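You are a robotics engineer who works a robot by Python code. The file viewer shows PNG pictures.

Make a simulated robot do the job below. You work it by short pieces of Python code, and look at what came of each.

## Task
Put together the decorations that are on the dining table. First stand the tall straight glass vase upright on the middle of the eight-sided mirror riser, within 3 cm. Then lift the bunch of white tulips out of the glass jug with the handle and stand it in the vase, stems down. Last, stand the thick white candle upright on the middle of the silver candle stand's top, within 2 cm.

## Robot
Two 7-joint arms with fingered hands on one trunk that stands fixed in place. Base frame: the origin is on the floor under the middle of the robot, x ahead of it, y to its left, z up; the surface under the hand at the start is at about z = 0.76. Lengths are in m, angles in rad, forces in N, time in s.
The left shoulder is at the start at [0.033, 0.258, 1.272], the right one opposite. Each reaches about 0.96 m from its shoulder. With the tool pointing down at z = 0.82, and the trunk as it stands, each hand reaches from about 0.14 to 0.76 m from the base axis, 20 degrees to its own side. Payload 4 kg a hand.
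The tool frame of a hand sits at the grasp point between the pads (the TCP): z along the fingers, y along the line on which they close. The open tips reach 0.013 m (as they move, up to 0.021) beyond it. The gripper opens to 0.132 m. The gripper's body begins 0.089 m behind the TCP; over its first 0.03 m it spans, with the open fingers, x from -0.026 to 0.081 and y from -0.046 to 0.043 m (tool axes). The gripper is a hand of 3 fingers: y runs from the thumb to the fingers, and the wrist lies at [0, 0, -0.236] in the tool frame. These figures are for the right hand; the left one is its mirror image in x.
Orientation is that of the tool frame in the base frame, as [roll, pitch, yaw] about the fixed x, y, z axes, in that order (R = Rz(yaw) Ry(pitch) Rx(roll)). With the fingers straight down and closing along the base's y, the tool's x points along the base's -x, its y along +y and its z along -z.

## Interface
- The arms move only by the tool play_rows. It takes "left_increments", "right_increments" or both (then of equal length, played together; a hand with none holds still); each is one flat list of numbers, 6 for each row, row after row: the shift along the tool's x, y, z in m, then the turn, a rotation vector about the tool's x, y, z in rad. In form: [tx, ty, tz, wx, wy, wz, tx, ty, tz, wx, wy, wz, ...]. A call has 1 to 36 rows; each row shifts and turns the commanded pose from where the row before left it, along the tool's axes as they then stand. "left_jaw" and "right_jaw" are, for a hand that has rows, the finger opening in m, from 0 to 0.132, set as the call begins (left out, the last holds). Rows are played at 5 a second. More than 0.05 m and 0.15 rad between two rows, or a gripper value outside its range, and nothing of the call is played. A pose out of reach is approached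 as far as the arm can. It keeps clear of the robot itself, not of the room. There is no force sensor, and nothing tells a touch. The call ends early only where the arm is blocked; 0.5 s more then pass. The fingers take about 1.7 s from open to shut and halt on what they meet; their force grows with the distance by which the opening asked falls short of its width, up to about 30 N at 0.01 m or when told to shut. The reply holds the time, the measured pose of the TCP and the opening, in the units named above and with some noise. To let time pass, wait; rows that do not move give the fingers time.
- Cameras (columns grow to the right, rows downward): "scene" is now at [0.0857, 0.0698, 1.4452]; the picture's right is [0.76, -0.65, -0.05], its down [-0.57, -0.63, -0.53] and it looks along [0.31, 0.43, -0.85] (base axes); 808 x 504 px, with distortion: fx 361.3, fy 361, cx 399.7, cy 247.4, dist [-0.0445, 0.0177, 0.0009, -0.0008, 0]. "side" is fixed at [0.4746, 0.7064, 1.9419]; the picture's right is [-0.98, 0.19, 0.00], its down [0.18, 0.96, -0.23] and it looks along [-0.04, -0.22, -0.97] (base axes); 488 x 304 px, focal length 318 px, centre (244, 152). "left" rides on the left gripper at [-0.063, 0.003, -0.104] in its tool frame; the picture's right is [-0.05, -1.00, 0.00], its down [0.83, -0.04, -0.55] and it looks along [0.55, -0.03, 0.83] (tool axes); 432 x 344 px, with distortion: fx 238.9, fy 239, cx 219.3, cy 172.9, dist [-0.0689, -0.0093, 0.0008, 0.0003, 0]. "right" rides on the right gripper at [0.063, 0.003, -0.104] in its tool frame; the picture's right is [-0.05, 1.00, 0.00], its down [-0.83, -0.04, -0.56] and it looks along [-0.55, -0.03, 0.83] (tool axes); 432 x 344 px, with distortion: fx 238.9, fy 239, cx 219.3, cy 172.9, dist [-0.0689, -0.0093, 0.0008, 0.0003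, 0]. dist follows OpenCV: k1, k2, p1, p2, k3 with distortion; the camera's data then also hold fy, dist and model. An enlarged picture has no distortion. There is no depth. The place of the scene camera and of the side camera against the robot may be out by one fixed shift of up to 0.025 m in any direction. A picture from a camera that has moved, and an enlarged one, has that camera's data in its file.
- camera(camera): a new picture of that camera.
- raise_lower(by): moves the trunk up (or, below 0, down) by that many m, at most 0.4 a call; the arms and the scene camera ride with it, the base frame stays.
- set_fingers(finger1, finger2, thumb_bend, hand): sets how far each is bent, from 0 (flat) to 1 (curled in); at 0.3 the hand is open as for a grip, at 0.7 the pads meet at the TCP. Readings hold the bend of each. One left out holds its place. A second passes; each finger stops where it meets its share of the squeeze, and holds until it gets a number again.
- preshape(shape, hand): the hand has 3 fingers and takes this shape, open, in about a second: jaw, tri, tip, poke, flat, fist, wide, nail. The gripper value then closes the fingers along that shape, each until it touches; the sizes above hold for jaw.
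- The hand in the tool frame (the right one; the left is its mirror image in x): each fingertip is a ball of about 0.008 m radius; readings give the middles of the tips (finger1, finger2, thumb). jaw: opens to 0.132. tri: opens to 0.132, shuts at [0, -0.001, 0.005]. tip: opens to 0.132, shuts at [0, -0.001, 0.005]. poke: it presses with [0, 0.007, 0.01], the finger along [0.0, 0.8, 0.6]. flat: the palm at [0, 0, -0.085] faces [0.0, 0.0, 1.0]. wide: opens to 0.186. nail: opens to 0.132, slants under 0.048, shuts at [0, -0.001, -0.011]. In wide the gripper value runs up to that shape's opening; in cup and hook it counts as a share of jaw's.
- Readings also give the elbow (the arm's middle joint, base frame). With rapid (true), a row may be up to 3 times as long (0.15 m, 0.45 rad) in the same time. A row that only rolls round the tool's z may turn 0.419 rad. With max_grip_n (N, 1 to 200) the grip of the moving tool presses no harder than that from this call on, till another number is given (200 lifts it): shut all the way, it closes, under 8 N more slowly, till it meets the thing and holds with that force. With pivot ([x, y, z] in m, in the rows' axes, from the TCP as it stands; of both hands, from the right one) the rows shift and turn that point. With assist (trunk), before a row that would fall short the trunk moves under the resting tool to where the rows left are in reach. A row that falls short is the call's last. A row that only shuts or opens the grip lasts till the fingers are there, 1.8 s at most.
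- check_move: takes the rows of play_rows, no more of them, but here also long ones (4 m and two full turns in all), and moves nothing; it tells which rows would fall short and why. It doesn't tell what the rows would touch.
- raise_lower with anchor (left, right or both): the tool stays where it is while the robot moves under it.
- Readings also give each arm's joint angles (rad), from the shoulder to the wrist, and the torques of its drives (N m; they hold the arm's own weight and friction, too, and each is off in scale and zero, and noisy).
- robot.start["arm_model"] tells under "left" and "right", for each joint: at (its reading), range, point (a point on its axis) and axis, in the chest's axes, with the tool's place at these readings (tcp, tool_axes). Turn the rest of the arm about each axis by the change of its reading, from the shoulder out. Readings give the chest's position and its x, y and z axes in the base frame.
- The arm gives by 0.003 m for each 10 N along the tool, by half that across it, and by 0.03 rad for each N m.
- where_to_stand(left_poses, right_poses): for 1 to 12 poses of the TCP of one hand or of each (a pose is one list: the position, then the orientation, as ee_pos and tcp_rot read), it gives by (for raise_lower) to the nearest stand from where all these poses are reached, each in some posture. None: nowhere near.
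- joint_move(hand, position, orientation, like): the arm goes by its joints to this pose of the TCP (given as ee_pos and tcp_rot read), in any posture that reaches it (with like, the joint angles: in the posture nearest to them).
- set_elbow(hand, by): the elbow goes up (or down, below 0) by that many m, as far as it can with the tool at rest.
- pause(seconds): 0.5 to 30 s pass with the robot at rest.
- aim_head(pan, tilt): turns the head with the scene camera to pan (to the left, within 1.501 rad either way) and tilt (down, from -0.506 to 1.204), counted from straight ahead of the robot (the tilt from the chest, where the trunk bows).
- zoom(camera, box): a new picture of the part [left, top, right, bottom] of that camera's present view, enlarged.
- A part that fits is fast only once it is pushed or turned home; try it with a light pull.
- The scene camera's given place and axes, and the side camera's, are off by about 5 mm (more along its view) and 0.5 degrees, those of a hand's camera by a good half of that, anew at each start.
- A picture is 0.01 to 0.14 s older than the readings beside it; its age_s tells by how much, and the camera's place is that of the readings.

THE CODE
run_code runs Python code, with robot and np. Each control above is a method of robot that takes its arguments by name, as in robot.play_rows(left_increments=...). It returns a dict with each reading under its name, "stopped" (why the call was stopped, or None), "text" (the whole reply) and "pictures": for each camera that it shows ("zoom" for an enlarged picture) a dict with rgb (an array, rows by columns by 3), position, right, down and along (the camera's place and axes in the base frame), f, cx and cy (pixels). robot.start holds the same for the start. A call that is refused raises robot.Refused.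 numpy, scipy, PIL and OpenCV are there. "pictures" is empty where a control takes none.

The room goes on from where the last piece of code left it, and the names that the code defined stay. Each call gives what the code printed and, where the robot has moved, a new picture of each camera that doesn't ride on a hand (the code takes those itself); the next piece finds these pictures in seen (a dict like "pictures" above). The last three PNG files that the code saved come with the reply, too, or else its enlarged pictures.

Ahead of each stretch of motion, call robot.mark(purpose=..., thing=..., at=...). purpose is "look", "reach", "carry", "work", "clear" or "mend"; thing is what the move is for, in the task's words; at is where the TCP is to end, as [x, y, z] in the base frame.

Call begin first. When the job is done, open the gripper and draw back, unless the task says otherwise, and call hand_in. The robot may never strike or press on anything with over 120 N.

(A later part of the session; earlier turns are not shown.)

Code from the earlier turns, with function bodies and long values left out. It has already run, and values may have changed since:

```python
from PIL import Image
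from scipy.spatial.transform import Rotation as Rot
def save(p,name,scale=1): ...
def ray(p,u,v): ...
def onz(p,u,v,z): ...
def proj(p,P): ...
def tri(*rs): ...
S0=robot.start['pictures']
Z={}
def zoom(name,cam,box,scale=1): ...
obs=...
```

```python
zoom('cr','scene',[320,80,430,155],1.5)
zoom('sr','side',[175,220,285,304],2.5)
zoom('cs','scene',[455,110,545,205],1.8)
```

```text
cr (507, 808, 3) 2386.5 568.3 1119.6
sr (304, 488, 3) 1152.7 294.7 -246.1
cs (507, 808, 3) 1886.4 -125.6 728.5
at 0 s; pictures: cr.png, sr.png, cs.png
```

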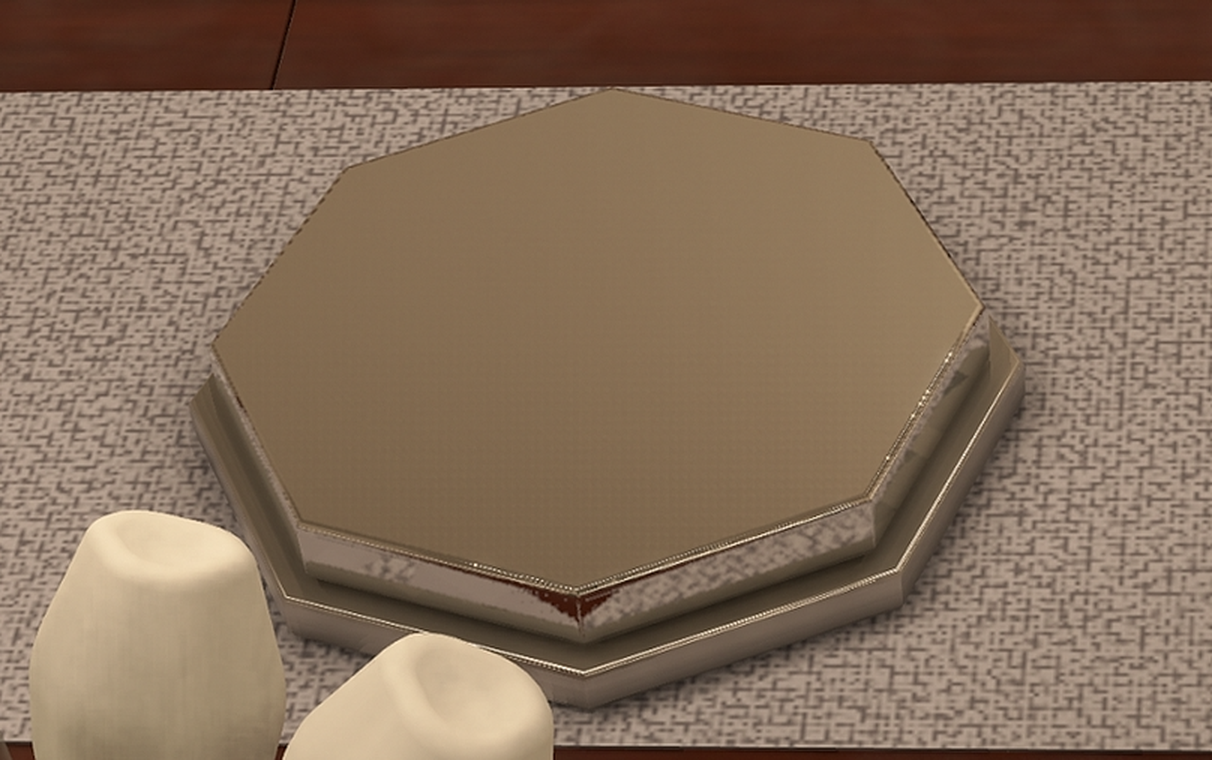

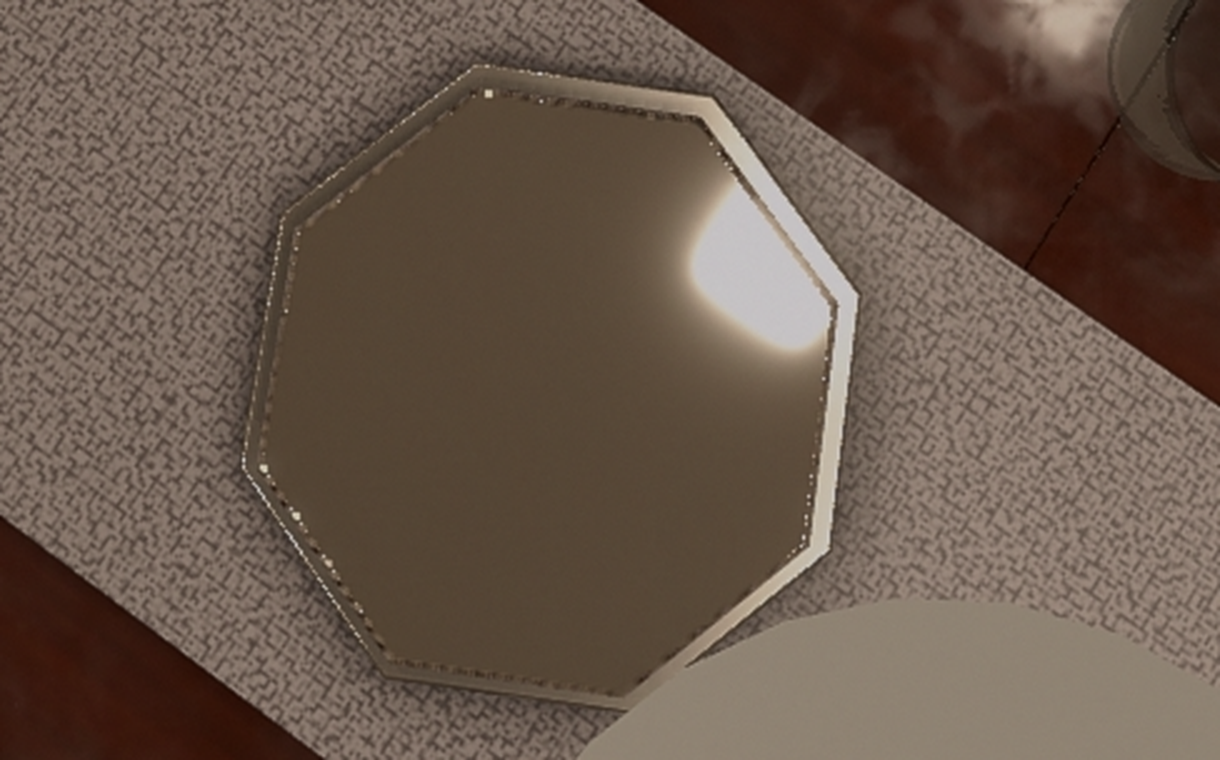

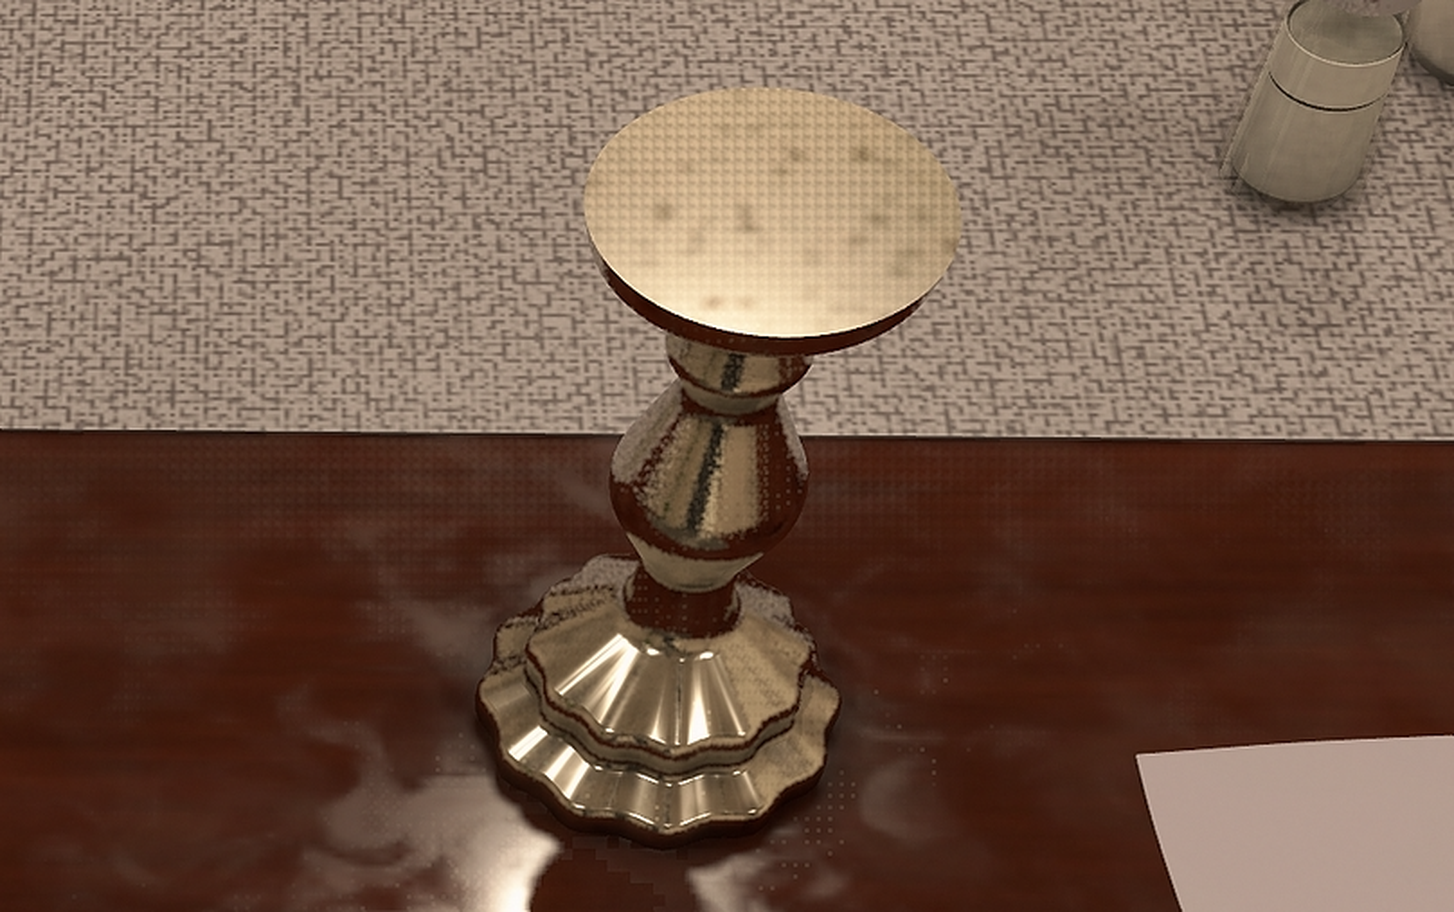

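```python
zoom('ss','side',[150,115,240,175],2.5)
zoom('sc','side',[195,55,285,125],2.5)
zoom('cc','scene',[440,210,550,305],1.8)
```

```text
ss (304, 488, 3) 1613.7 492.3 187.5
sc (304, 488, 3) 1383.2 261.4 421.3
cc (507, 808, 3) 1909.6 -103.6 199.7
at 0 s; pictures: ss.png, sc.png, cc.png
```

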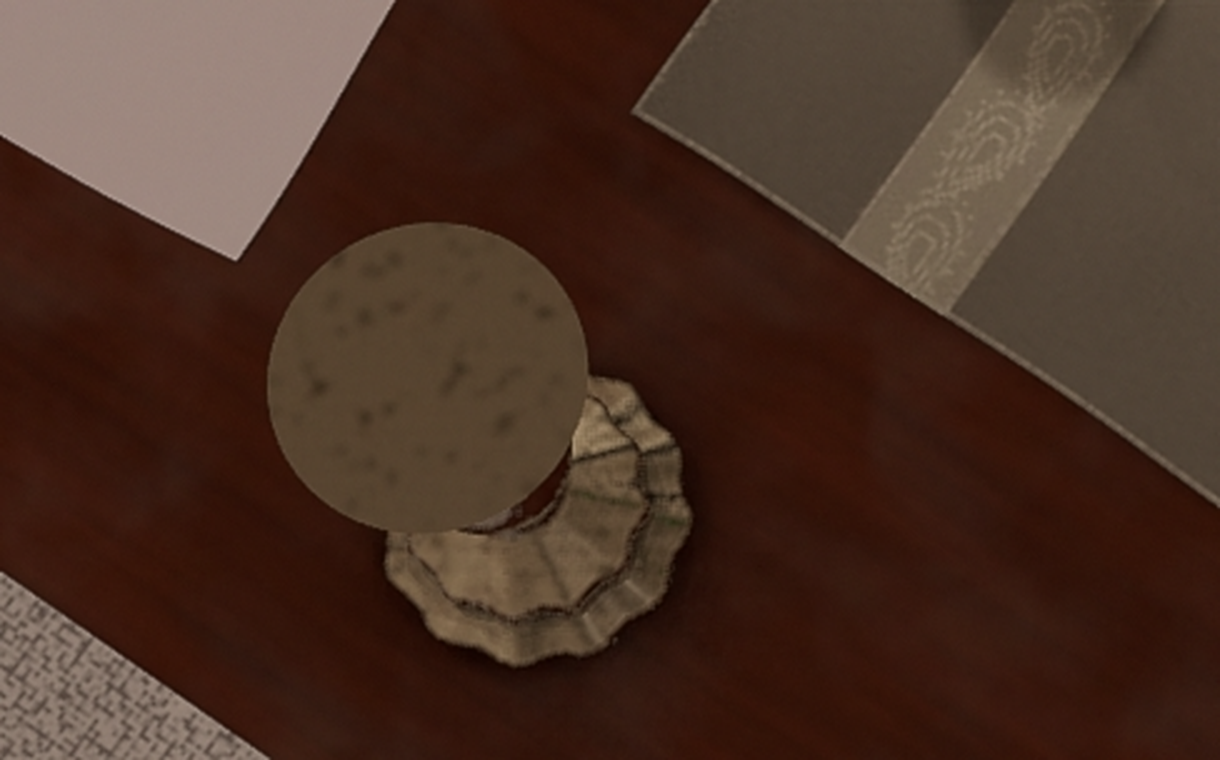

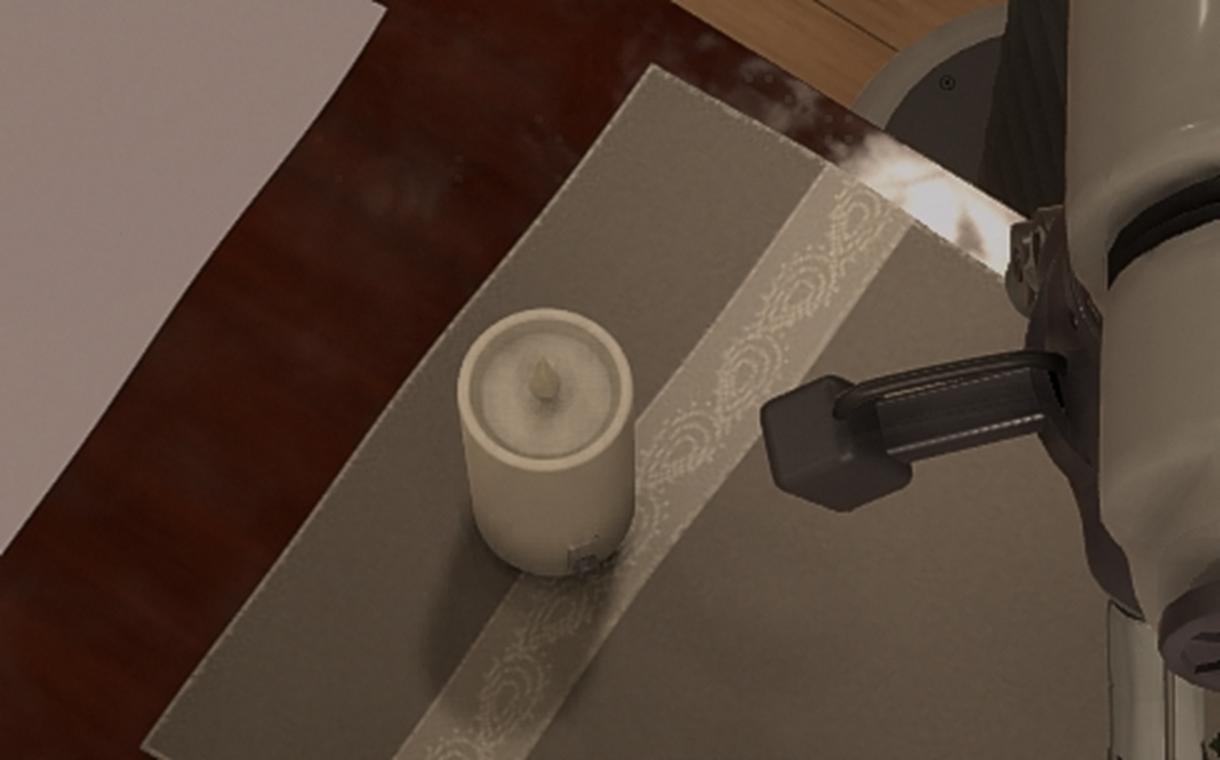

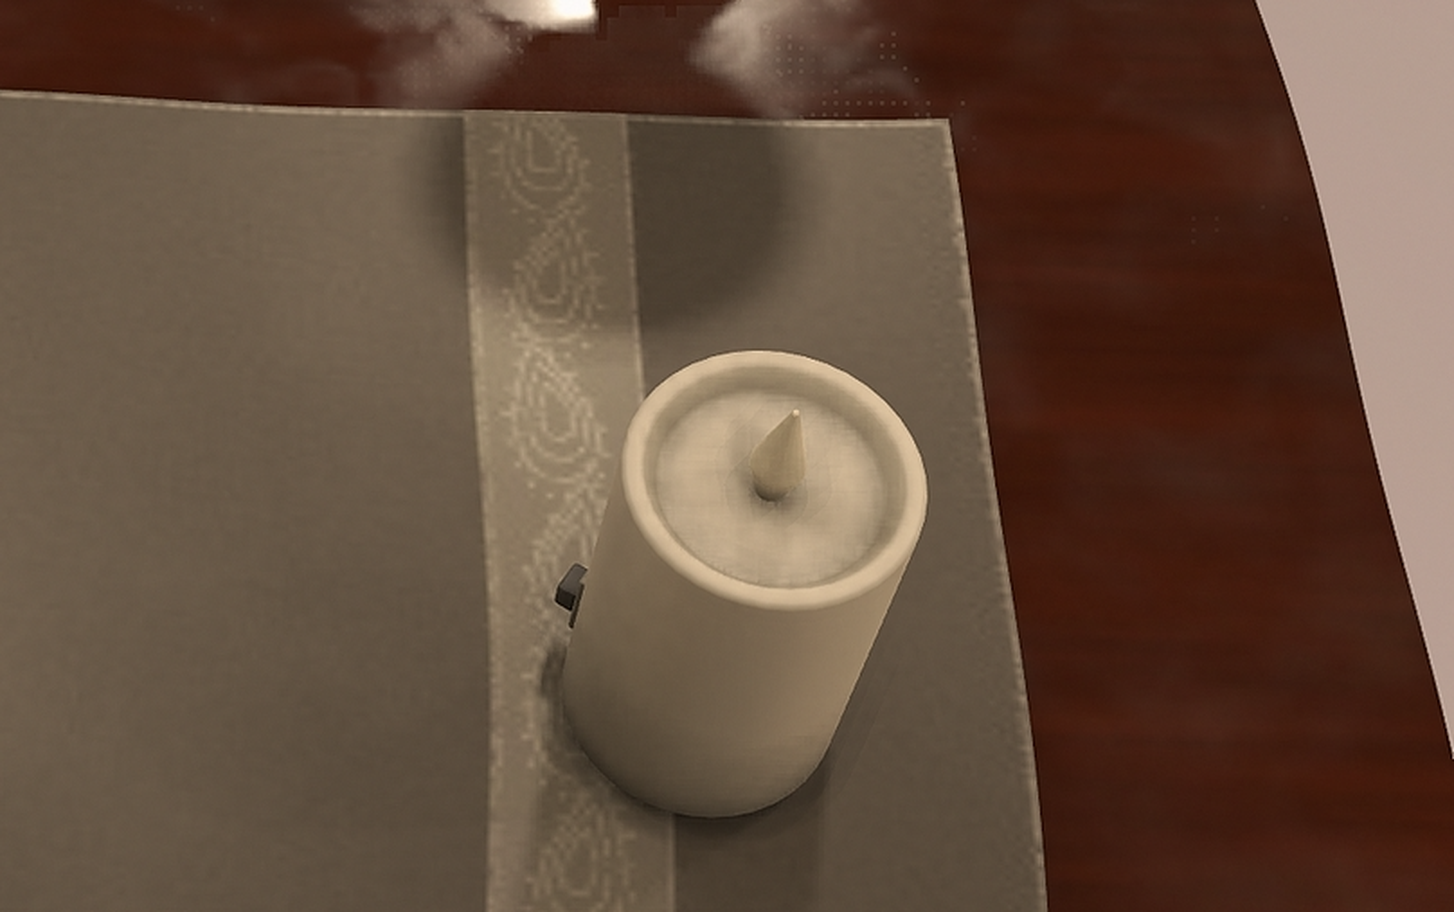

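```python
from scipy.optimize import least_squares
V={'scene':(S0['scene'],1,'scene'),'side':(S0['side'],3,'side'),'left':(S0['left'],2,'left'),'right':(S0['right'],2,'right')}
for n,sc,c in [('lv',2.5,'left'),('sv',2.5,'side'),('cv',1.5,'scene'),('lc',2.5,'left'),('rc',2.5,'right'),('lj',2.5,'left'),('cj',1.8,'scene'),('sj',2.5,'side'),('cj2',1.8,'scene'),('cr',1.5,'scene'),('sr',2.5,'side'),('cs',1.8,'scene'),('ss',2.5,'side'),('sc',2.5,'side'),('cc',1.8,'scene')]:
    V[n]=(Z[n],sc,c)
OB={
'matA':(1,{'cc':(949,119),'ss':(632,112),'sc':(140,747),'right':(632,238)}),
'matB':(1,{'lc':(927,565),'sc':(654,64),'scene':(534,362),'right':(452,47)}),
'lfr':(1,{'cc':(626,114),'ss':(843,243),'rc':(686,826)}),
'lfl':(1,{'cc':(464,112),'ss':(949,316),'rc':(820,708)}),
'lnr':(1,{'lc':(624,793),'sc':(827,163)}),
'matC':(1,{'lj':(251,51),'side':(897,570)}),
'm2':(1,{'lj':(102,241),'sv':(944,227),'lv':(935,809)}),
'seam':(1,{'lv':(514,82),'sv':(304,630),'sr':(1027,270)}),
'rc0':(1,{'lv':(67,849),'cj':(197,176)}),
'p1':(1,{'cs':(1137,755),'right':(627,318),'ss':(236,261)}),
'p2':(1,{'scene':(706,184),'right':(461,466),'side':(249,262)}),
'p3':(1,{'scene':(796,343),'right':(266,355),'side':(417,39)}),
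'p4':(1,{'scene':(583,346),'right':(420,140),'sc':(387,9)}),
'r1':(1,{'scene':(679,157),'right':(508,480),'side':(220,327)}),
'r2':(1,{'scene':(644,88),'right':(603,541),'side':(67,512)}),
'flame':(0,{'lc':(665,155),'rc':(463,483),'sc':(543,357),'cc':(796,411)}),
'stspot':(0,{'cs':(862,154),'ss':(317,386)}),
'stspot2':(0,{'cs':(663,212),'ss':(503,425)}),
'leafA':(0,{'cj2':(833,110),'lj':(580,233)}),
'leafB':(0,{'cj':(528,290),'lj':(362,521),'sj':(808,443)}),
'H1':(0,{'cj':(966,155),'lj':(502,345)}),
'H2':(0,{'cj':(722,378),'lj':(790,362)}),
}
def corr(p,c,X):
    q=dict(p); dp,dr=X[c]
    R=Rot.from_rotvec(dr).as_matrix()
    q['position']=np.array(p['position'])+dp
    for k in('right','down','along'): q[k]=R@np.array(p[k])
    return q
CAL={c:(np.zeros(3),np.zeros(3)) for c in('scene','side','left','right')}
def cam(n): p,sc,c=V[n]; return corr(p,c,CAL)
def R_(n,u,v): sc=V[n][1]; return ray(cam(n),(u+.5)/sc-.5,(v+.5)/sc-.5)
def T_(**o): return tri(*[R_(n,*uv) for n,uv in o.items()])
def Z_(n,u,v,z):
    o,d=R_(n,u,v); return o+d*(z-o[2])/d[2]
def P_(n,P): sc=V[n][1]; return (proj(cam(n),P)+.5)*sc-.5
for k,(t,o) in OB.items(): print(k,T_(**o))
```

```text
matA (array([0.587 , 0.2875, 0.7543]), [0.0008, 0.004, 0.0038, 0.0076])
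matB (array([0.3567, 0.0556, 0.7677]), [0.0093, 0.0099, 0.0062, 0.0072])
lfr (array([0.5327, 0.3406, 0.7526]), [0.0018, 0.0065, 0.0072])
lfl (array([0.5046, 0.369 , 0.751 ]), [0.0013, 0.0063, 0.0062])
lnr (array([0.3258, 0.1992, 0.9308]), [0.0041, 0.0041])
matC (array([0.2462, 0.6128, 0.72  ]), [0.0029, 0.0029])
m2 (array([0.1266, 0.72  , 0.7294]), [0.0013, 0.0027, 0.0014])
seam (array([0.3813, 0.8092, 0.7418]), [0.009, 0.0044, 0.0046])
rc0 (array([0.1011, 1.0929, 0.7446]), [0.0063, 0.0063])
p1 (array([0.7177, 0.3085, 0.7476]), [0.0058, 0.0106, 0.007])
p2 (array([1.0117, 0.0485, 0.7599]), [0.0045, 0.0094, 0.0056])
p3 (array([ 0.7498, -0.2454,  0.7612]), [0.0071, 0.0098, 0.0029])
p4 (array([0.4517, 0.0139, 0.755 ]), [0.0051, 0.0088, 0.0062])
r1 (array([1.0549, 0.1358, 0.7596]), [0.0064, 0.0095, 0.0036])
r2 (array([1.2613, 0.3472, 0.7592]), [0.0082, 0.0117, 0.0041])
flame (array([0.4248, 0.2179, 0.8837]), [0.0104, 0.0058, 0.0089, 0.0065])
stspot (array([0.6608, 0.4063, 0.92  ]), [0.0002, 0.0002])
stspot2 (array([0.6151, 0.4251, 0.9189]), [0.0006, 0.0006])
leafA (array([0.2521, 0.4247, 0.981 ]), [0.0033, 0.0033])
leafB (array([0.1541, 0.514 , 1.0423]), [0.0048, 0.0085, 0.009])
H1 (array([0.274 , 0.4394, 1.0887]), [0.0205, 0.0205])
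H2 (array([0.2089, 0.3811, 1.0699]), [0.0387, 0.0387])
at 0 s; pictures: none, as the robot has not moved
```

```python
OB.pop('H1');OB.pop('H2')
def bundle(OB,verbose=True):
    cams=list(CAL.keys()); names=list(OB)
    x0=[np.zeros(6*len(cams)),[0.76]]
    for k in names:
        t,o=OB[k]
        n,uv=next(iter(o.items()))
        x0.append(Z_(n,*uv,0.76) if t else T_(**o)[0])
    x0=np.concatenate(x0)
    raw={k:{n:ray(V[n][0],(uv[0]+.5)/V[n][1]-.5,(uv[1]+.5)/V[n][1]-.5) for n,uv in OB[k][1].items()} for k in names}
    def res(x,rep=False):
        r=[];X={}
        for i,c in enumerate(cams):
            X[c]=(x[6*i:6*i+3],x[6*i+3:6*i+6])
            sp,sr=(0.012,0.007) if c.startswith(('scene','side')) else (0.0025,0.004)
            r+=list(X[c][0]/sp)+list(X[c][1]/sr)
        zt=x[6*len(cams)]; r.append((zt-0.76)/0.008)
        Ps=x[6*len(cams)+1:].reshape(-1,3)
        Rm={c:Rot.from_rotvec(X[c][1]).as_matrix() for c in cams}
        for k,P in zip(names,Ps):
            t,o=OB[k]
            if t: r.append((P[2]-zt)/0.001)
            e_={}
            for n in o:
                c=V[n][2]; oo,d=raw[k][n]; oo=oo+X[c][0]; d=Rm[c]@d
                w=(P-oo)/np.linalg.norm(P-oo)
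                sig=max(0.7/V[n][0]['f'],0.0007)
                e=np.cross(w,d); r+=list(e/sig); e_[n]=round(float(np.linalg.norm(e)*np.linalg.norm(P-oo)*1000),1)
            if rep: print(k,P,e_)
        if rep:
            print('zt',zt); print(X); return X
        return np.array(r)
    s=least_squares(res,x0,loss='soft_l1',f_scale=2)
    return res(s.x,True)
CAL.update(bundle(OB))
```

```text
matA [0.5897 0.2759 0.7683] {'cc': 0.4, 'ss': 0.3, 'sc': 0.1, 'right': 3.0}
matB [0.3598 0.048  0.7691] {'lc': 0.5, 'sc': 0.6, 'scene': 1.0, 'right': 1.4}
lfr [0.534  0.3294 0.7687] {'cc': 0.0, 'ss': 0.6, 'rc': 0.2}
lfl [0.5059 0.3572 0.7682] {'cc': 0.3, 'ss': 0.6, 'rc': 0.2}
lnr [0.3039 0.1006 0.7685] {'lc': 0.3, 'sc': 0.8}
matC [0.2591 0.5997 0.7686] {'lj': 0.3, 'side': 1.8}
m2 [0.1436 0.7017 0.7688] {'lj': 0.1, 'sv': 0.5, 'lv': 0.4}
seam [0.3874 0.7898 0.7686] {'lv': 0.5, 'sv': 0.4, 'sr': 0.3}
rc0 [0.1066 1.0718 0.7684] {'lv': 0.4, 'cj': 0.5}
p1 [0.7149 0.2993 0.768 ] {'cs': 0.1, 'right': 6.7, 'ss': 0.7}
p2 [1.0123 0.0392 0.7687] {'scene': 1.9, 'right': 1.5, 'side': 1.5}
p3 [ 0.7505 -0.2532  0.7684] {'scene': 1.8, 'right': 0.6, 'side': 2.8}
p4 [0.4536 0.0067 0.7683] {'scene': 0.9, 'right': 0.6, 'sc': 0.3}
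r1 [1.055  0.1266 0.7687] {'scene': 1.3, 'right': 0.9, 'side': 2.8}
r2 [1.2602 0.3366 0.7689] {'scene': 3.4, 'right': 1.2, 'side': 3.8}
flame [0.4278 0.2115 0.8889] {'lc': 0.2, 'rc': 0.1, 'sc': 0.8, 'cc': 0.5}
stspot [0.6652 0.3924 0.9342] {'cs': 0.3, 'ss': 0.5}
stspot2 [0.6199 0.4114 0.9333] {'cs': 0.2, 'ss': 0.4}
leafA [0.2638 0.426  0.9751] {'cj2': 0.9, 'lj': 16.0}
leafB [0.1623 0.5063 1.0547] {'cj': 0.8, 'lj': 2.8, 'sj': 0.8}
zt 0.7685229758919382
{'scene': (array([ 0.0015, -0.0185,  0.014 ]), array([ 0.0097,  0.0017, -0.0028])), 'side': (array([ 0.006 , -0.0189,  0.0005]), array([ 0.0008, -0.0018, -0.0013])), 'left': (array([ 0.0002,  0.0019, -0.002 ]), array([-0.0027,  0.0035,  0.0019])), 'right': (array([-0.0005, -0.0005,  0.0006]), array([ 0.0002, -0.0009,  0.0001]))}
at 0 s; pictures: none, as the robot has not moved
```

```python
OB.pop('leafA')
def circ(pts,x0,z=None):
    rays=[R_(n,*uv) for n,l in pts.items() for uv in l]
    def res(x):
        zz=x[3] if z is None else z
        return [np.linalg.norm((o+d*(zz-o[2])/d[2])[:2]-x[:2])-x[2] for o,d in rays]
    s=least_squares(res,x0 if z is None else x0[:3]); return s.x,np.abs(s.fun).max().round(4)
print('vase top',circ({'lv':[(258,510),(317,591),(367,633),(423,668),(520,684),(600,655),(627,570),(590,460),(500,368),(380,311),(290,320),(236,400)],'sv':[(470,400),(620,248),(778,410),(630,565),(505,505),(735,300)],'cv':[(485,121),(560,108),(635,150),(420,160)]},[.33,.7,.04,.97]))
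print('vase bot',circ({'lv':[(750,265),(830,310),(885,400),(888,460),(865,497)],'sv':[(399,395),(430,310),(520,272),(440,495),(520,527)]},[.33,.7,.04,.77],0.7685))
print('stand top',circ({'cs':[(584,205),(760,87),(962,220),(790,337),(640,122),(900,130),(650,298),(920,298)],'ss':[(268,385),(435,222),(588,372),(425,533),(315,268),(545,265),(312,488)]},[.63,.4,.04,.93]))
print('candle top',circ({'cc':[(623,465),(765,350),(927,495),(790,608),(670,378),(880,398)],'sc':[(457,395),(545,308),(633,390),(548,471)],'rc':[(275,500),(455,301),(571,420),(390,619)],'lc':[(431,215),(540,348),(761,85)]},[.43,.21,.03,.87]))
print('candle bot',circ({'cc':[(564,700),(620,783),(715,817),(800,790)],'sc':[(480,535),(550,576),(625,540)],'rc':[(168,420),(230,297),(310,265),(200,510)],'lc':[(243,240),(310,338),(290,90)]},[.43,.21,.03,.87],0.769))
cr=[(580,590),(868,495),(980,307),(868,141),(614,88),(347,169),(214,345),(300,520)]
sr=[(701,120),(488,94),(298,231),(264,468),(390,660),(622,694),(808,542),(835,305)]
C=[]
for a,b in zip(cr,sr):
    P,e=T_(cr=a,sr=b);C.append(P);print(P,e)
print('riser',np.mean(C,0))
print('switch',T_(cc=(566,590),sc=(585,562),lc=(243,210)))
```

```text
vase top (array([0.2986, 0.7314, 0.0444, 0.9529]), np.float64(0.0015))
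vase bot (array([0.2985, 0.7308, 0.0417]), np.float64(0.0019))
stand top (array([0.6371, 0.3946, 0.0414, 0.9338]), np.float64(0.0008))
candle top (array([0.4278, 0.2114, 0.0294, 0.8642]), np.float64(0.0007))
candle bot (array([0.4281, 0.2116, 0.0296]), np.float64(0.0006))
[0.5015 0.7093 0.803 ] [0.0006, 0.0006]
[0.5811 0.6836 0.8032] [0.0019, 0.0019]
[0.6587 0.7211 0.8028] [0.0004, 0.0004]
[0.6851 0.8022 0.8037] [0.0006, 0.0006]
[0.6489 0.8775 0.8035] [0.0003, 0.0003]
[0.5673 0.905  0.803 ] [0.0001, 0.0001]
[0.4904 0.8663 0.803 ] [0.0002, 0.0002]
[0.4637 0.7858 0.8036] [0.0002, 0.0002]
riser [0.5746 0.7938 0.8032]
switch (array([0.421 , 0.2443, 0.7817]), [0.0019, 0.0021, 0.0007])
at 0 s; pictures: none, as the robot has not moved
```

```python
A={'A':(502,345),'B':(790,362),'C':(232,570),'D':(410,720),'E':(555,635),'F':(665,755),'G':(793,665)}
B={1:(525,58),2:(640,145),3:(830,92),4:(966,155),5:(395,272),6:(525,388),7:(722,378)}
H={}
for a in A:
    l=sorted([(T_(lj=A[a],cj=B[b])[1][0],b) for b in B])
    H[a]=T_(lj=A[a],cj=B[l[0][1]])[0]
    print(a,l[:2],H[a],P_('sj',H[a]))
print('tie low',T_(cj2=(675,495),sj=(425,398)))
print('tie up',T_(cj2=(640,415),sj=(445,365),lj=(543,255)))
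for a in [(843,645),(797,719),(748,660),(699,598)]:
    for b in [(525,131),(571,135),(498,168),(591,178),(545,175)]:
        P,e=T_(cj2=a,lj=b)
        if e[0]<0.003: print(a,b,P,e,P_('sj',P))
print('rim',circ({'cj2':[(490,428),(560,432),(620,420)],'sj':[(358,388),(400,428),(460,457),(530,467),(600,445),(690,310)],'lj':[(440,285),(480,245),(530,230)]},[.22,.47,.05,.95]))
print('bot',circ({'sj':[(190,490),(230,585),(300,640),(370,651),(450,630)],'cj2':[(830,813),(900,755),(937,680)]},[.22,.47,.05,.95],0.77))
zoom('lj2','left',[180,75,265,160],2.5)
```

```text
A [(0.0002, 3), (0.0081, 7)] [0.2688 0.4545 1.109 ] [[359.2335 245.4918]]
B [(0.0009, 4), (0.0211, 3)] [0.275  0.3834 1.1243] [[271.7286 -67.4335]]
C [(0.0004, 5), (0.002, 1)] [0.1322 0.5561 1.0485] [[977.2954 624.6785]]
D [(0.0009, 5), (0.0027, 1)] [0.1248 0.4806 1.1112] [[1014.1835  235.622 ]]
E [(0.0005, 2), (0.0028, 6)] [0.1981 0.4366 1.1429] [[685.0008  61.7877]]
F [(0.001, 6), (0.0032, 2)] [0.1297 0.3956 1.1263] [[ 915.4331 -135.645 ]]
G [(0.0009, 7), (0.0054, 3)] [0.1719 0.3613 1.1253] [[ 693.7944 -239.346 ]]
tie low (array([0.1986, 0.4352, 0.8662]), [0.0005, 0.0005])
tie up (array([0.2009, 0.4372, 0.8996]), [0.0027, 0.0027, 0.0033])
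(843, 645) (571, 135) [0.2228 0.4223 0.7708] [0.0001, 0.0001] [[280.3327 456.4075]]
(797, 719) (525, 131) [0.2072 0.4466 0.7088] [0.0025, 0.0025] [[312.8713 566.8284]]
(797, 719) (591, 178) [0.1989 0.4097 0.7744] [0.0008, 0.0008] [[347.8317 400.9417]]
(748, 660) (545, 175) [0.1993 0.4359 0.7726] [0.0001, 0.0001] [[364.9007 482.701 ]]
(699, 598) (498, 168) [0.2011 0.4635 0.7703] [0.0003, 0.0003] [[378.412  570.3049]]
rim (array([0.1993, 0.4349, 0.0486, 0.9725]), np.float64(0.0026))
bot (array([0.1999, 0.4353, 0.0535]), np.float64(0.0007))
lj2 (343, 432, 3) 947.0 203.0 394.0
at 0 s; pictures: lj2.png
```

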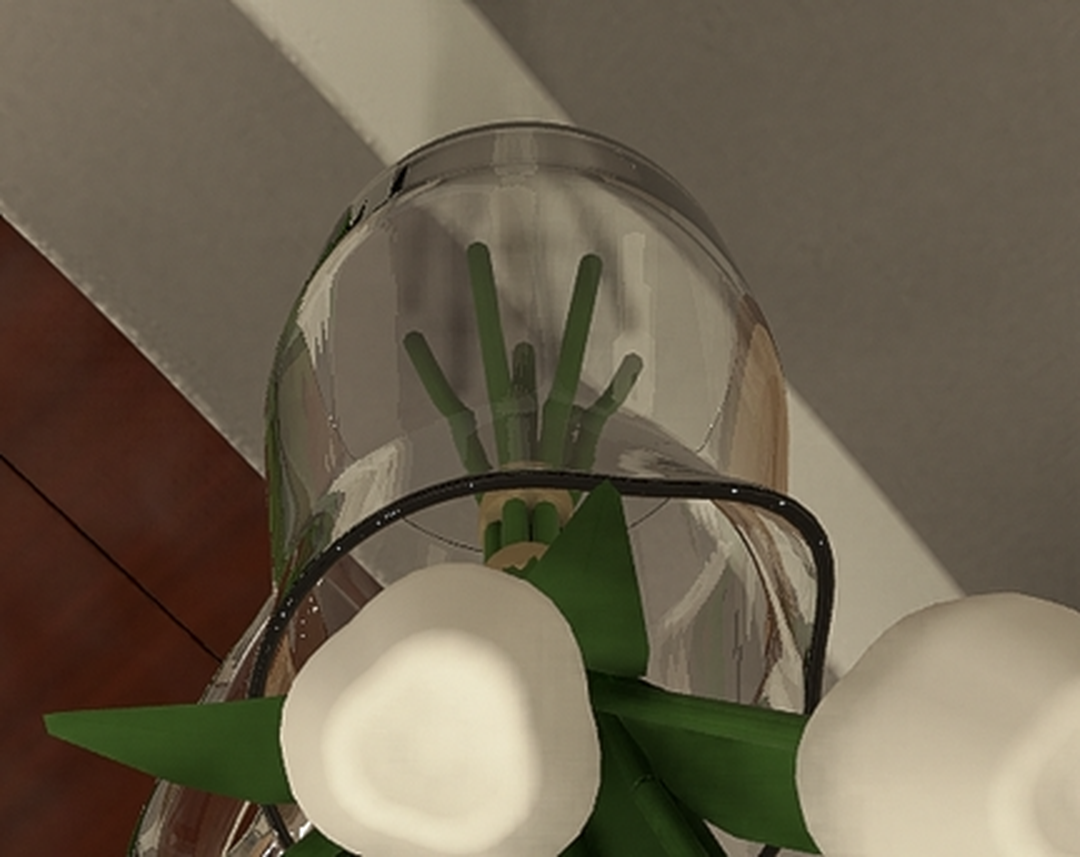

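```python
V['lj2']=(Z['lj2'],2.5,'left')
def zm(name,c,box,scale,cal=None):
    zoom(name,c,box,scale); V[name]=(Z[name],scale,cal or c)
zm('sg','side',[310,130,488,304],2.5)
zm('cg','scene',[90,60,270,220],1.8)
zm('lg','left',[0,100,200,270],2.5)
```

```text
sg (304, 488, 3) 556.5 61.7 38.4
cg (507, 808, 3) 1106.3 1090.1 591.0
lg (343, 432, 3) 435.8 455.9 146.6
at 0 s; pictures: sg.png, cg.png, lg.png
```

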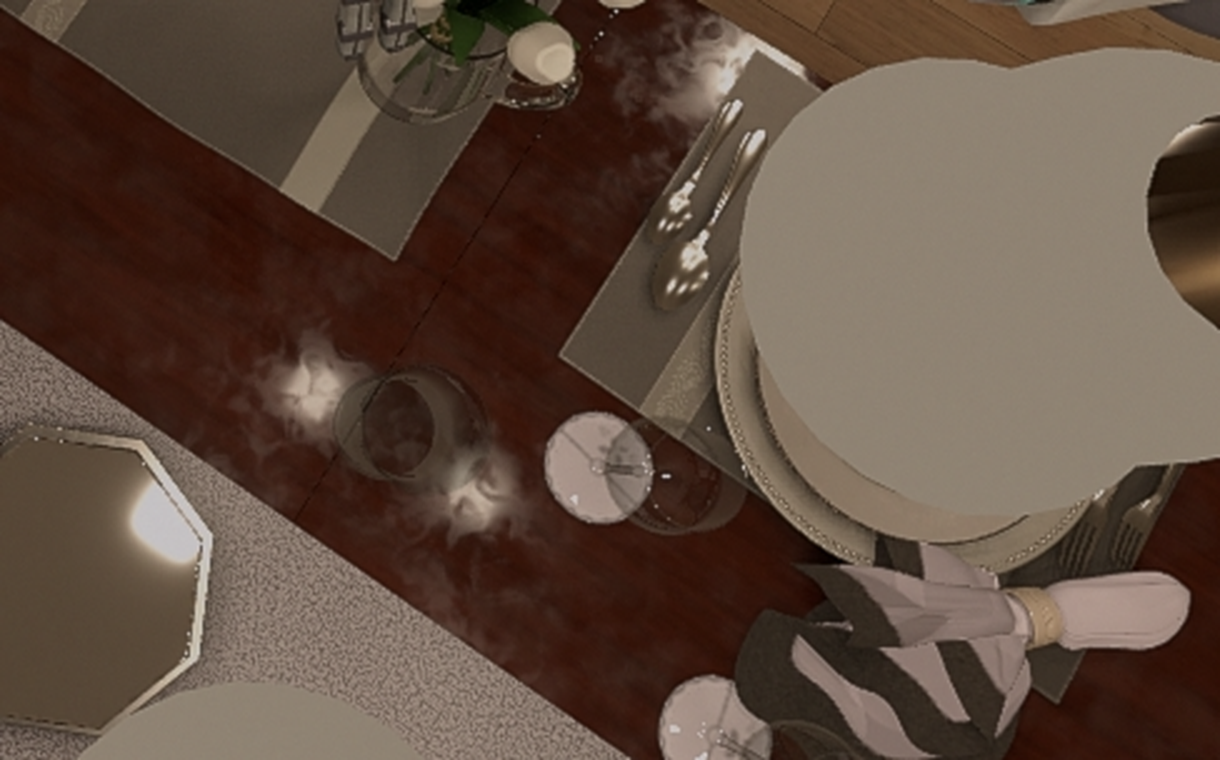

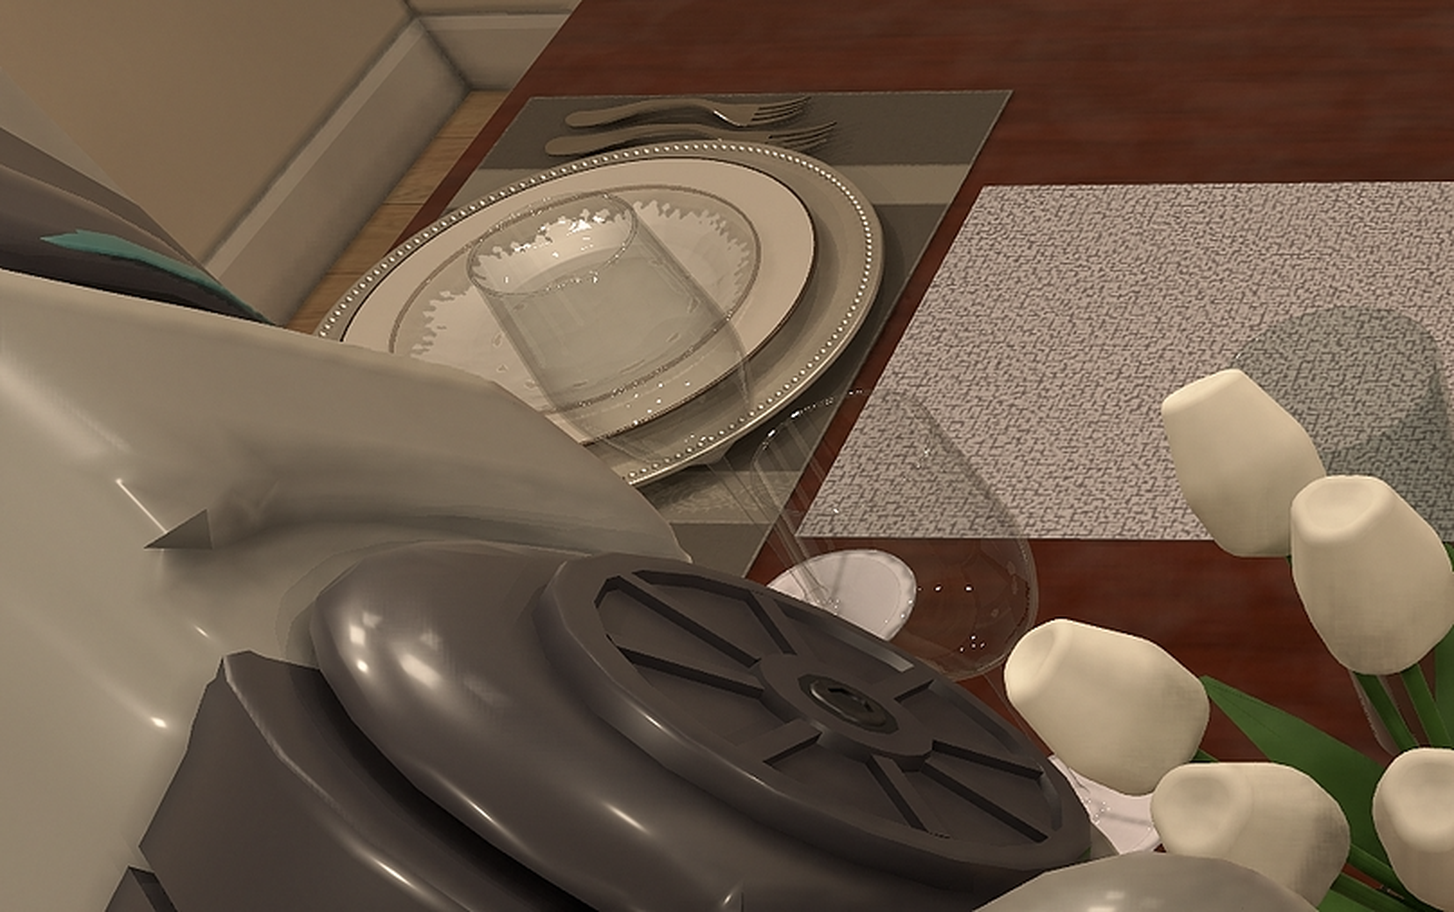

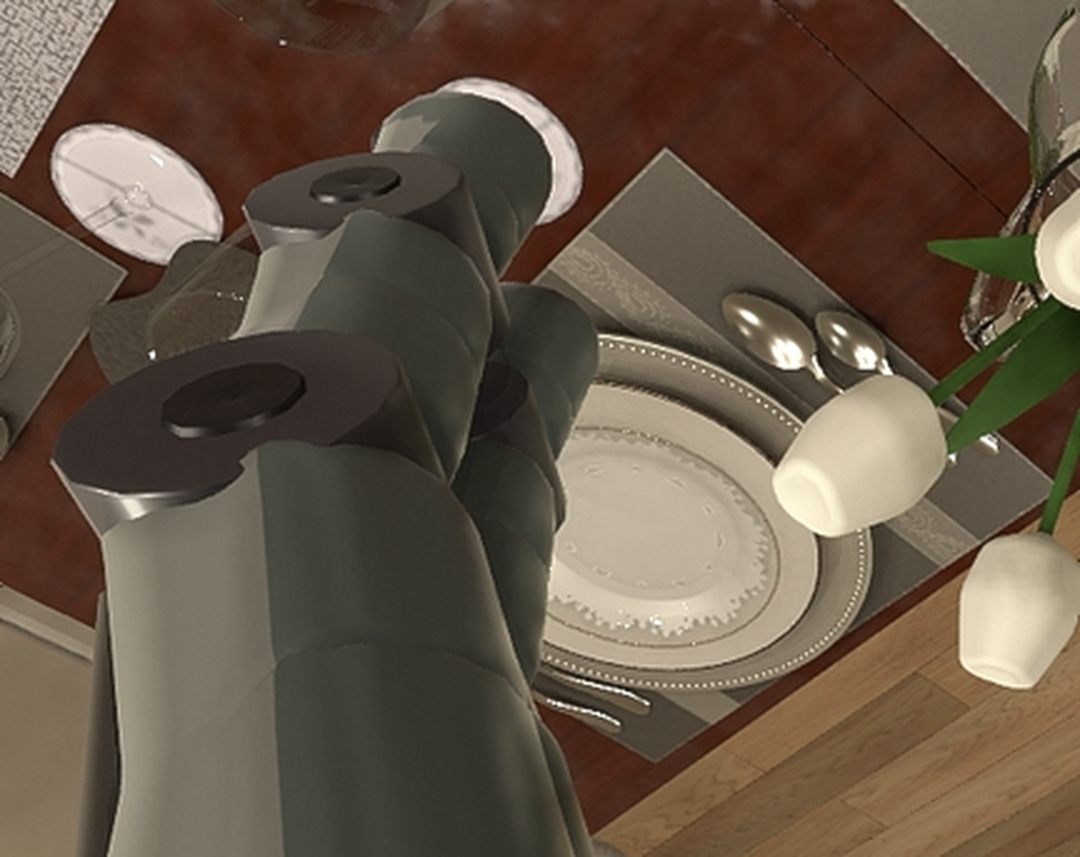

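```python
print('glass1 foot',Z_('sg',598,467,0.772),' glass2 foot',Z_('sg',715,735,0.772))
print('glass1 rim',circ({'cg':[(752,470),(793,416),(860,391),(910,400)]},[.13,.78,.03,.95]))
for z in (0.92,0.94,0.96,0.98):
    g=Z_('sg',598,467,0.772); print(z,P_('cg',[g[0],g[1],z]))
    g=Z_('sg',715,735,0.772); print('  ',z,P_('cg',[g[0],g[1],z]))
print('handle',T_(sj=(812,520),lj=(375,400)))
from PIL import ImageDraw
def overlay(n,curves,name,gain=1.0):
    p,sc,c=V[n]
    im=Image.fromarray(np.clip(np.asarray(p['rgb'])*gain,0,255).astype(np.uint8)); im=im.resize((int(im.width*sc),int(im.height*sc)),Image.LANCZOS)
    d=ImageDraw.Draw(im)
    for cv in curves:
        uv=P_(n,np.array(cv))
        if len(uv)==1: d.ellipse([uv[0,0]-3,uv[0,1]-3,uv[0,0]+3,uv[0,1]+3],outline=(0,255,255))
        else: d.line([tuple(x) for x in uv],fill=(0,255,255),width=1)
    im.save(name)
def ring(c,r,z): t=np.linspace(0,2*np.pi,60); return np.stack([c[0]+r*np.cos(t),c[1]+r*np.sin(t),0*t+z],1)
VC=np.array([0.2986,0.7312])
# silhouette points -> radius and height
for n,uv in [('lv',u) for u in [(400,308),(450,310),(500,311),(550,306),(600,295),(650,281),(700,268),(610,648),(650,610),(690,577),(740,553),(800,526),(850,505)]]+[('cv',u) for u in [(645,180),(660,260),(680,340),(700,390),(730,460),(762,530)]]:
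    o,d=R_(n,*uv); t=-(o[:2]-VC)@d[:2]/(d[:2]@d[:2]); P=o+t*d
    print(n,uv,'r %.4f z %.3f'%(np.linalg.norm(P[:2]-VC),P[2]))
overlay('sv',[ring(VC,0.033,0.86),ring(VC,0.033,0.9)],'o.png',2)
```

```text
glass1 foot [0.136 0.793 0.772]  glass2 foot [0.0988 1.006  0.772 ]
glass1 rim (array([0.0872, 0.0513, 0.    , 1.4592]), np.float64(0.0))
0.92 [[928.9365 564.2769]]
   0.92 [[647.2578 359.916 ]]
0.94 [[903.4702 526.13  ]]
   0.94 [[618.6997 321.4005]]
0.96 [[876.8765 486.2942]]
   0.96 [[589.0002 281.3457]]
0.98 [[849.0788 444.6549]]
   0.98 [[558.0894 239.6573]]
handle (array([0.1323, 0.51  , 0.9353]), [0.0101, 0.0101])
lv (400, 308) r 0.0435 z 0.930
lv (450, 310) r 0.0413 z 0.912
lv (500, 311) r 0.0392 z 0.892
lv (550, 306) r 0.0383 z 0.869
lv (600, 295) r 0.0388 z 0.843
lv (650, 281) r 0.0402 z 0.813
lv (700, 268) r 0.0414 z 0.780
lv (610, 648) r 0.0438 z 0.935
lv (650, 610) r 0.0403 z 0.908
lv (690, 577) r 0.0376 z 0.880
lv (740, 553) r 0.0381 z 0.848
lv (800, 526) r 0.0393 z 0.805
lv (850, 505) r 0.0408 z 0.764
cv (645, 180) r 0.0428 z 0.943
cv (660, 260) r 0.0386 z 0.908
cv (680, 340) r 0.0358 z 0.870
cv (700, 390) r 0.0368 z 0.844
cv (730, 460) r 0.0389 z 0.805
cv (762, 530) r 0.0421 z 0.763
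at 0 s; pictures: o.png
```

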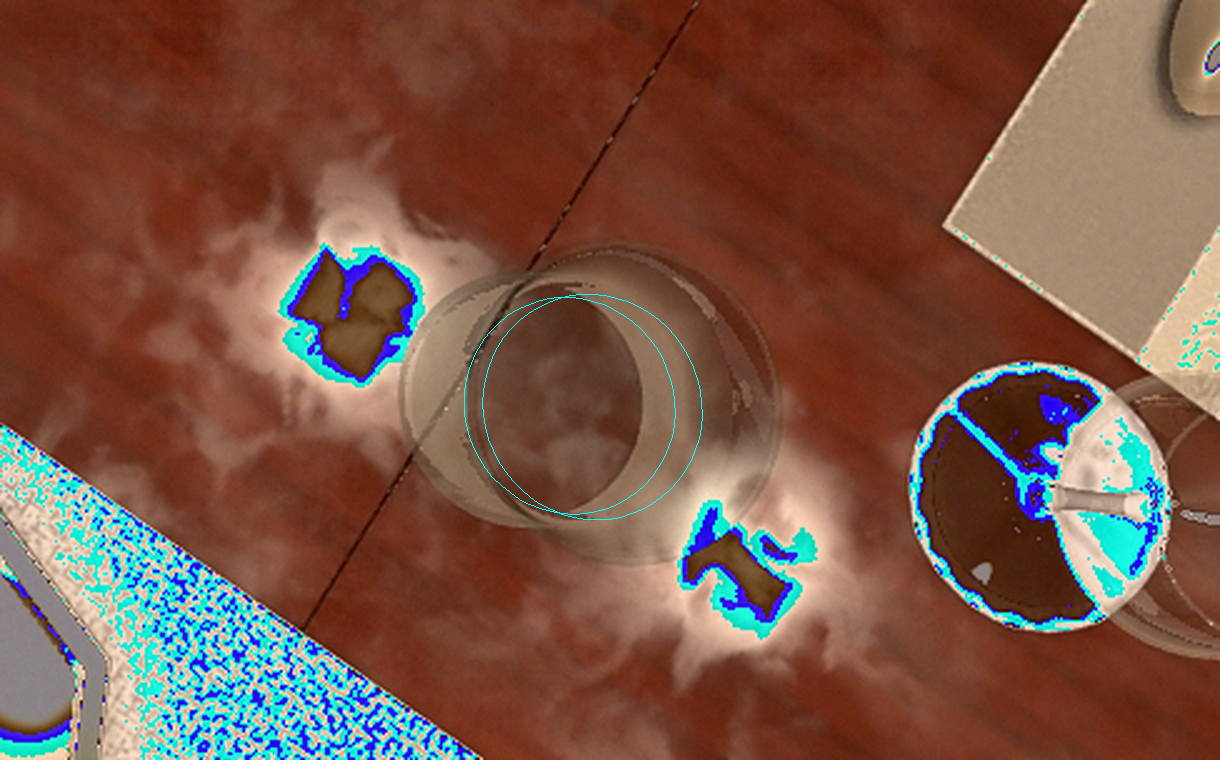

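```python
robot.mark(purpose='look',thing='lamp over the dining table',at=[0.3318,0.4486,1.2386])
r=robot.aim_head(pan=1.0,tilt=0.36)
print(r['text'])
```

```text
t: 1.4
left_ee_pos: [0.3321, 0.4482, 1.239]
left_tcp_rot: [-3.14, -0.002, 3.141]
left_gripper_width: 0.1319
left_shape: jaw
left_bend: [0.3, 0.3, 0.3]
left_fingertips: [[-0.0118, 0.0738, 0.005], [0.0118, 0.0739, 0.0051], [0.0002, -0.0748, 0.0044]]
left_joint angles: [0.646, 2.021, -0.278, 1.96, -1.089, 1.726, -1.333]
left_joint torques: [5.54, 10.92, 7.93, -2.92, 0.88, -0.01, 0.1]
left_elbow: [-0.0166, 0.5667, 1.4075]
right_ee_pos: [0.4139, 0.0317, 1.2632]
right_tcp_rot: [-3.14, -0.003, 3.141]
right_gripper_width: 0.1318
right_shape: jaw
right_bend: [0.3, 0.3, 0.3]
right_fingertips: [[0.012, 0.0737, 0.0056], [-0.0125, 0.0739, 0.005], [0.0007, -0.0749, 0.0038]]
right_joint angles: [1.78, 0.244, -1.094, 1.857, 1.871, -2.011, 0.143]
right_joint torques: [26.5, 0.6, 11.77, -1.32, -0.63, 0.05, 0.01]
right_elbow: [0.3657, -0.3127, 1.3335]
trunk travel left (down, up): [-0.3, 0.162]
chest position: [-0.0044, 0.0019, 1.2737]
chest axes: [[0.9975, -0.0001, -0.071], [0.0, 1.0, -0.0019], [0.071, 0.0019, 0.9975]]
head pan, tilt: [1.0, 0.358]
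at 1 s; pictures: scene, side
```

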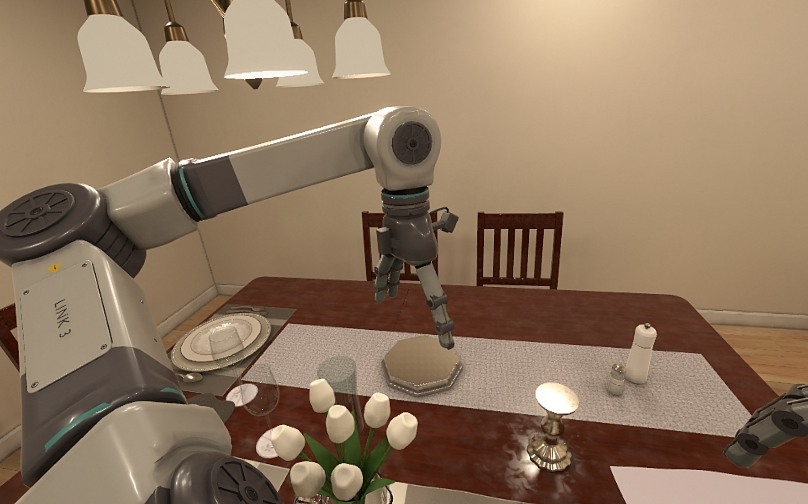

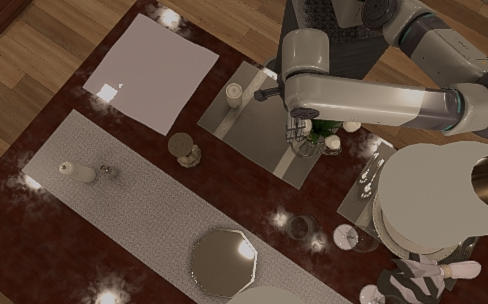

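```python
V['s1']=(seen['scene'],1,'scene')
print(seen['scene']['position'],seen['scene']['along'])
print('shade1',circ({'s1':[(223,77),(265,79),(308,72),(265,70)],'sg':[(740,260),(790,120),(830,470),(960,514),(1080,505)]},[.25,.7,.07,1.52]))
for uv in [(265,75),(361,76),(127,91),(190,93),(300,85),(256,89)]:
    o,d=R_('s1',*uv); print(uv,o,d, [ (o+d*t).round(3) for t in (0.7,0.9)])
print(Z_('sg',265,683,1.53),Z_('sg',960,290,1.53))
print('check',P_('s1',np.array([[.6371,.3946,.9338],[.5746,.7938,.8032],[.2986,.7314,.9529]])))
zm('ct','scene',[255,345,435,504],1.8)
zm('ca','scene',[350,90,480,360],1.8)
```

```text
[0.0979 0.1036 1.5094] [ 0.4803  0.7869 -0.3875]
shade1 (array([0.2558, 0.6896, 0.0676, 1.5719]), np.float64(0.0118))
(265, 75) [0.0994 0.0851 1.5234] [0.2475 0.9658 0.0778] [array([0.273, 0.761, 1.578]), array([0.322, 0.954, 1.593])]
(361, 76) [0.0994 0.0851 1.5234] [0.4624 0.8845 0.062 ] [array([0.423, 0.704, 1.567]), array([0.516, 0.881, 1.579])]
(127, 91) [0.0994 0.0851 1.5234] [-0.0375  0.9975  0.0595] [array([0.073, 0.783, 1.565]), array([0.066, 0.983, 1.577])]
(190, 93) [0.0994 0.0851 1.5234] [0.0803 0.9956 0.0487] [array([0.156, 0.782, 1.557]), array([0.172, 0.981, 1.567])]
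(300, 85) [0.0994 0.0851 1.5234] [0.3227 0.9451 0.0508] [array([0.325, 0.747, 1.559]), array([0.39 , 0.936, 1.569])]
(256, 89) [0.0994 0.0851 1.5234] [0.2223 0.9738 0.0483] [array([0.255, 0.767, 1.557]), array([0.3  , 0.962, 1.567])]
[0.4648 0.7634 1.53  ] [0.2415 0.696  1.53  ]
check [[556.5105 402.0943]
 [420.0714 361.8532]
 [335.5984 373.5567]]
ct (507, 808, 3) 1116.5 576.0 -302.8
ca (507, 808, 3) 671.2 375.0 296.0
at 1 s; pictures: ct.png, ca.png
```

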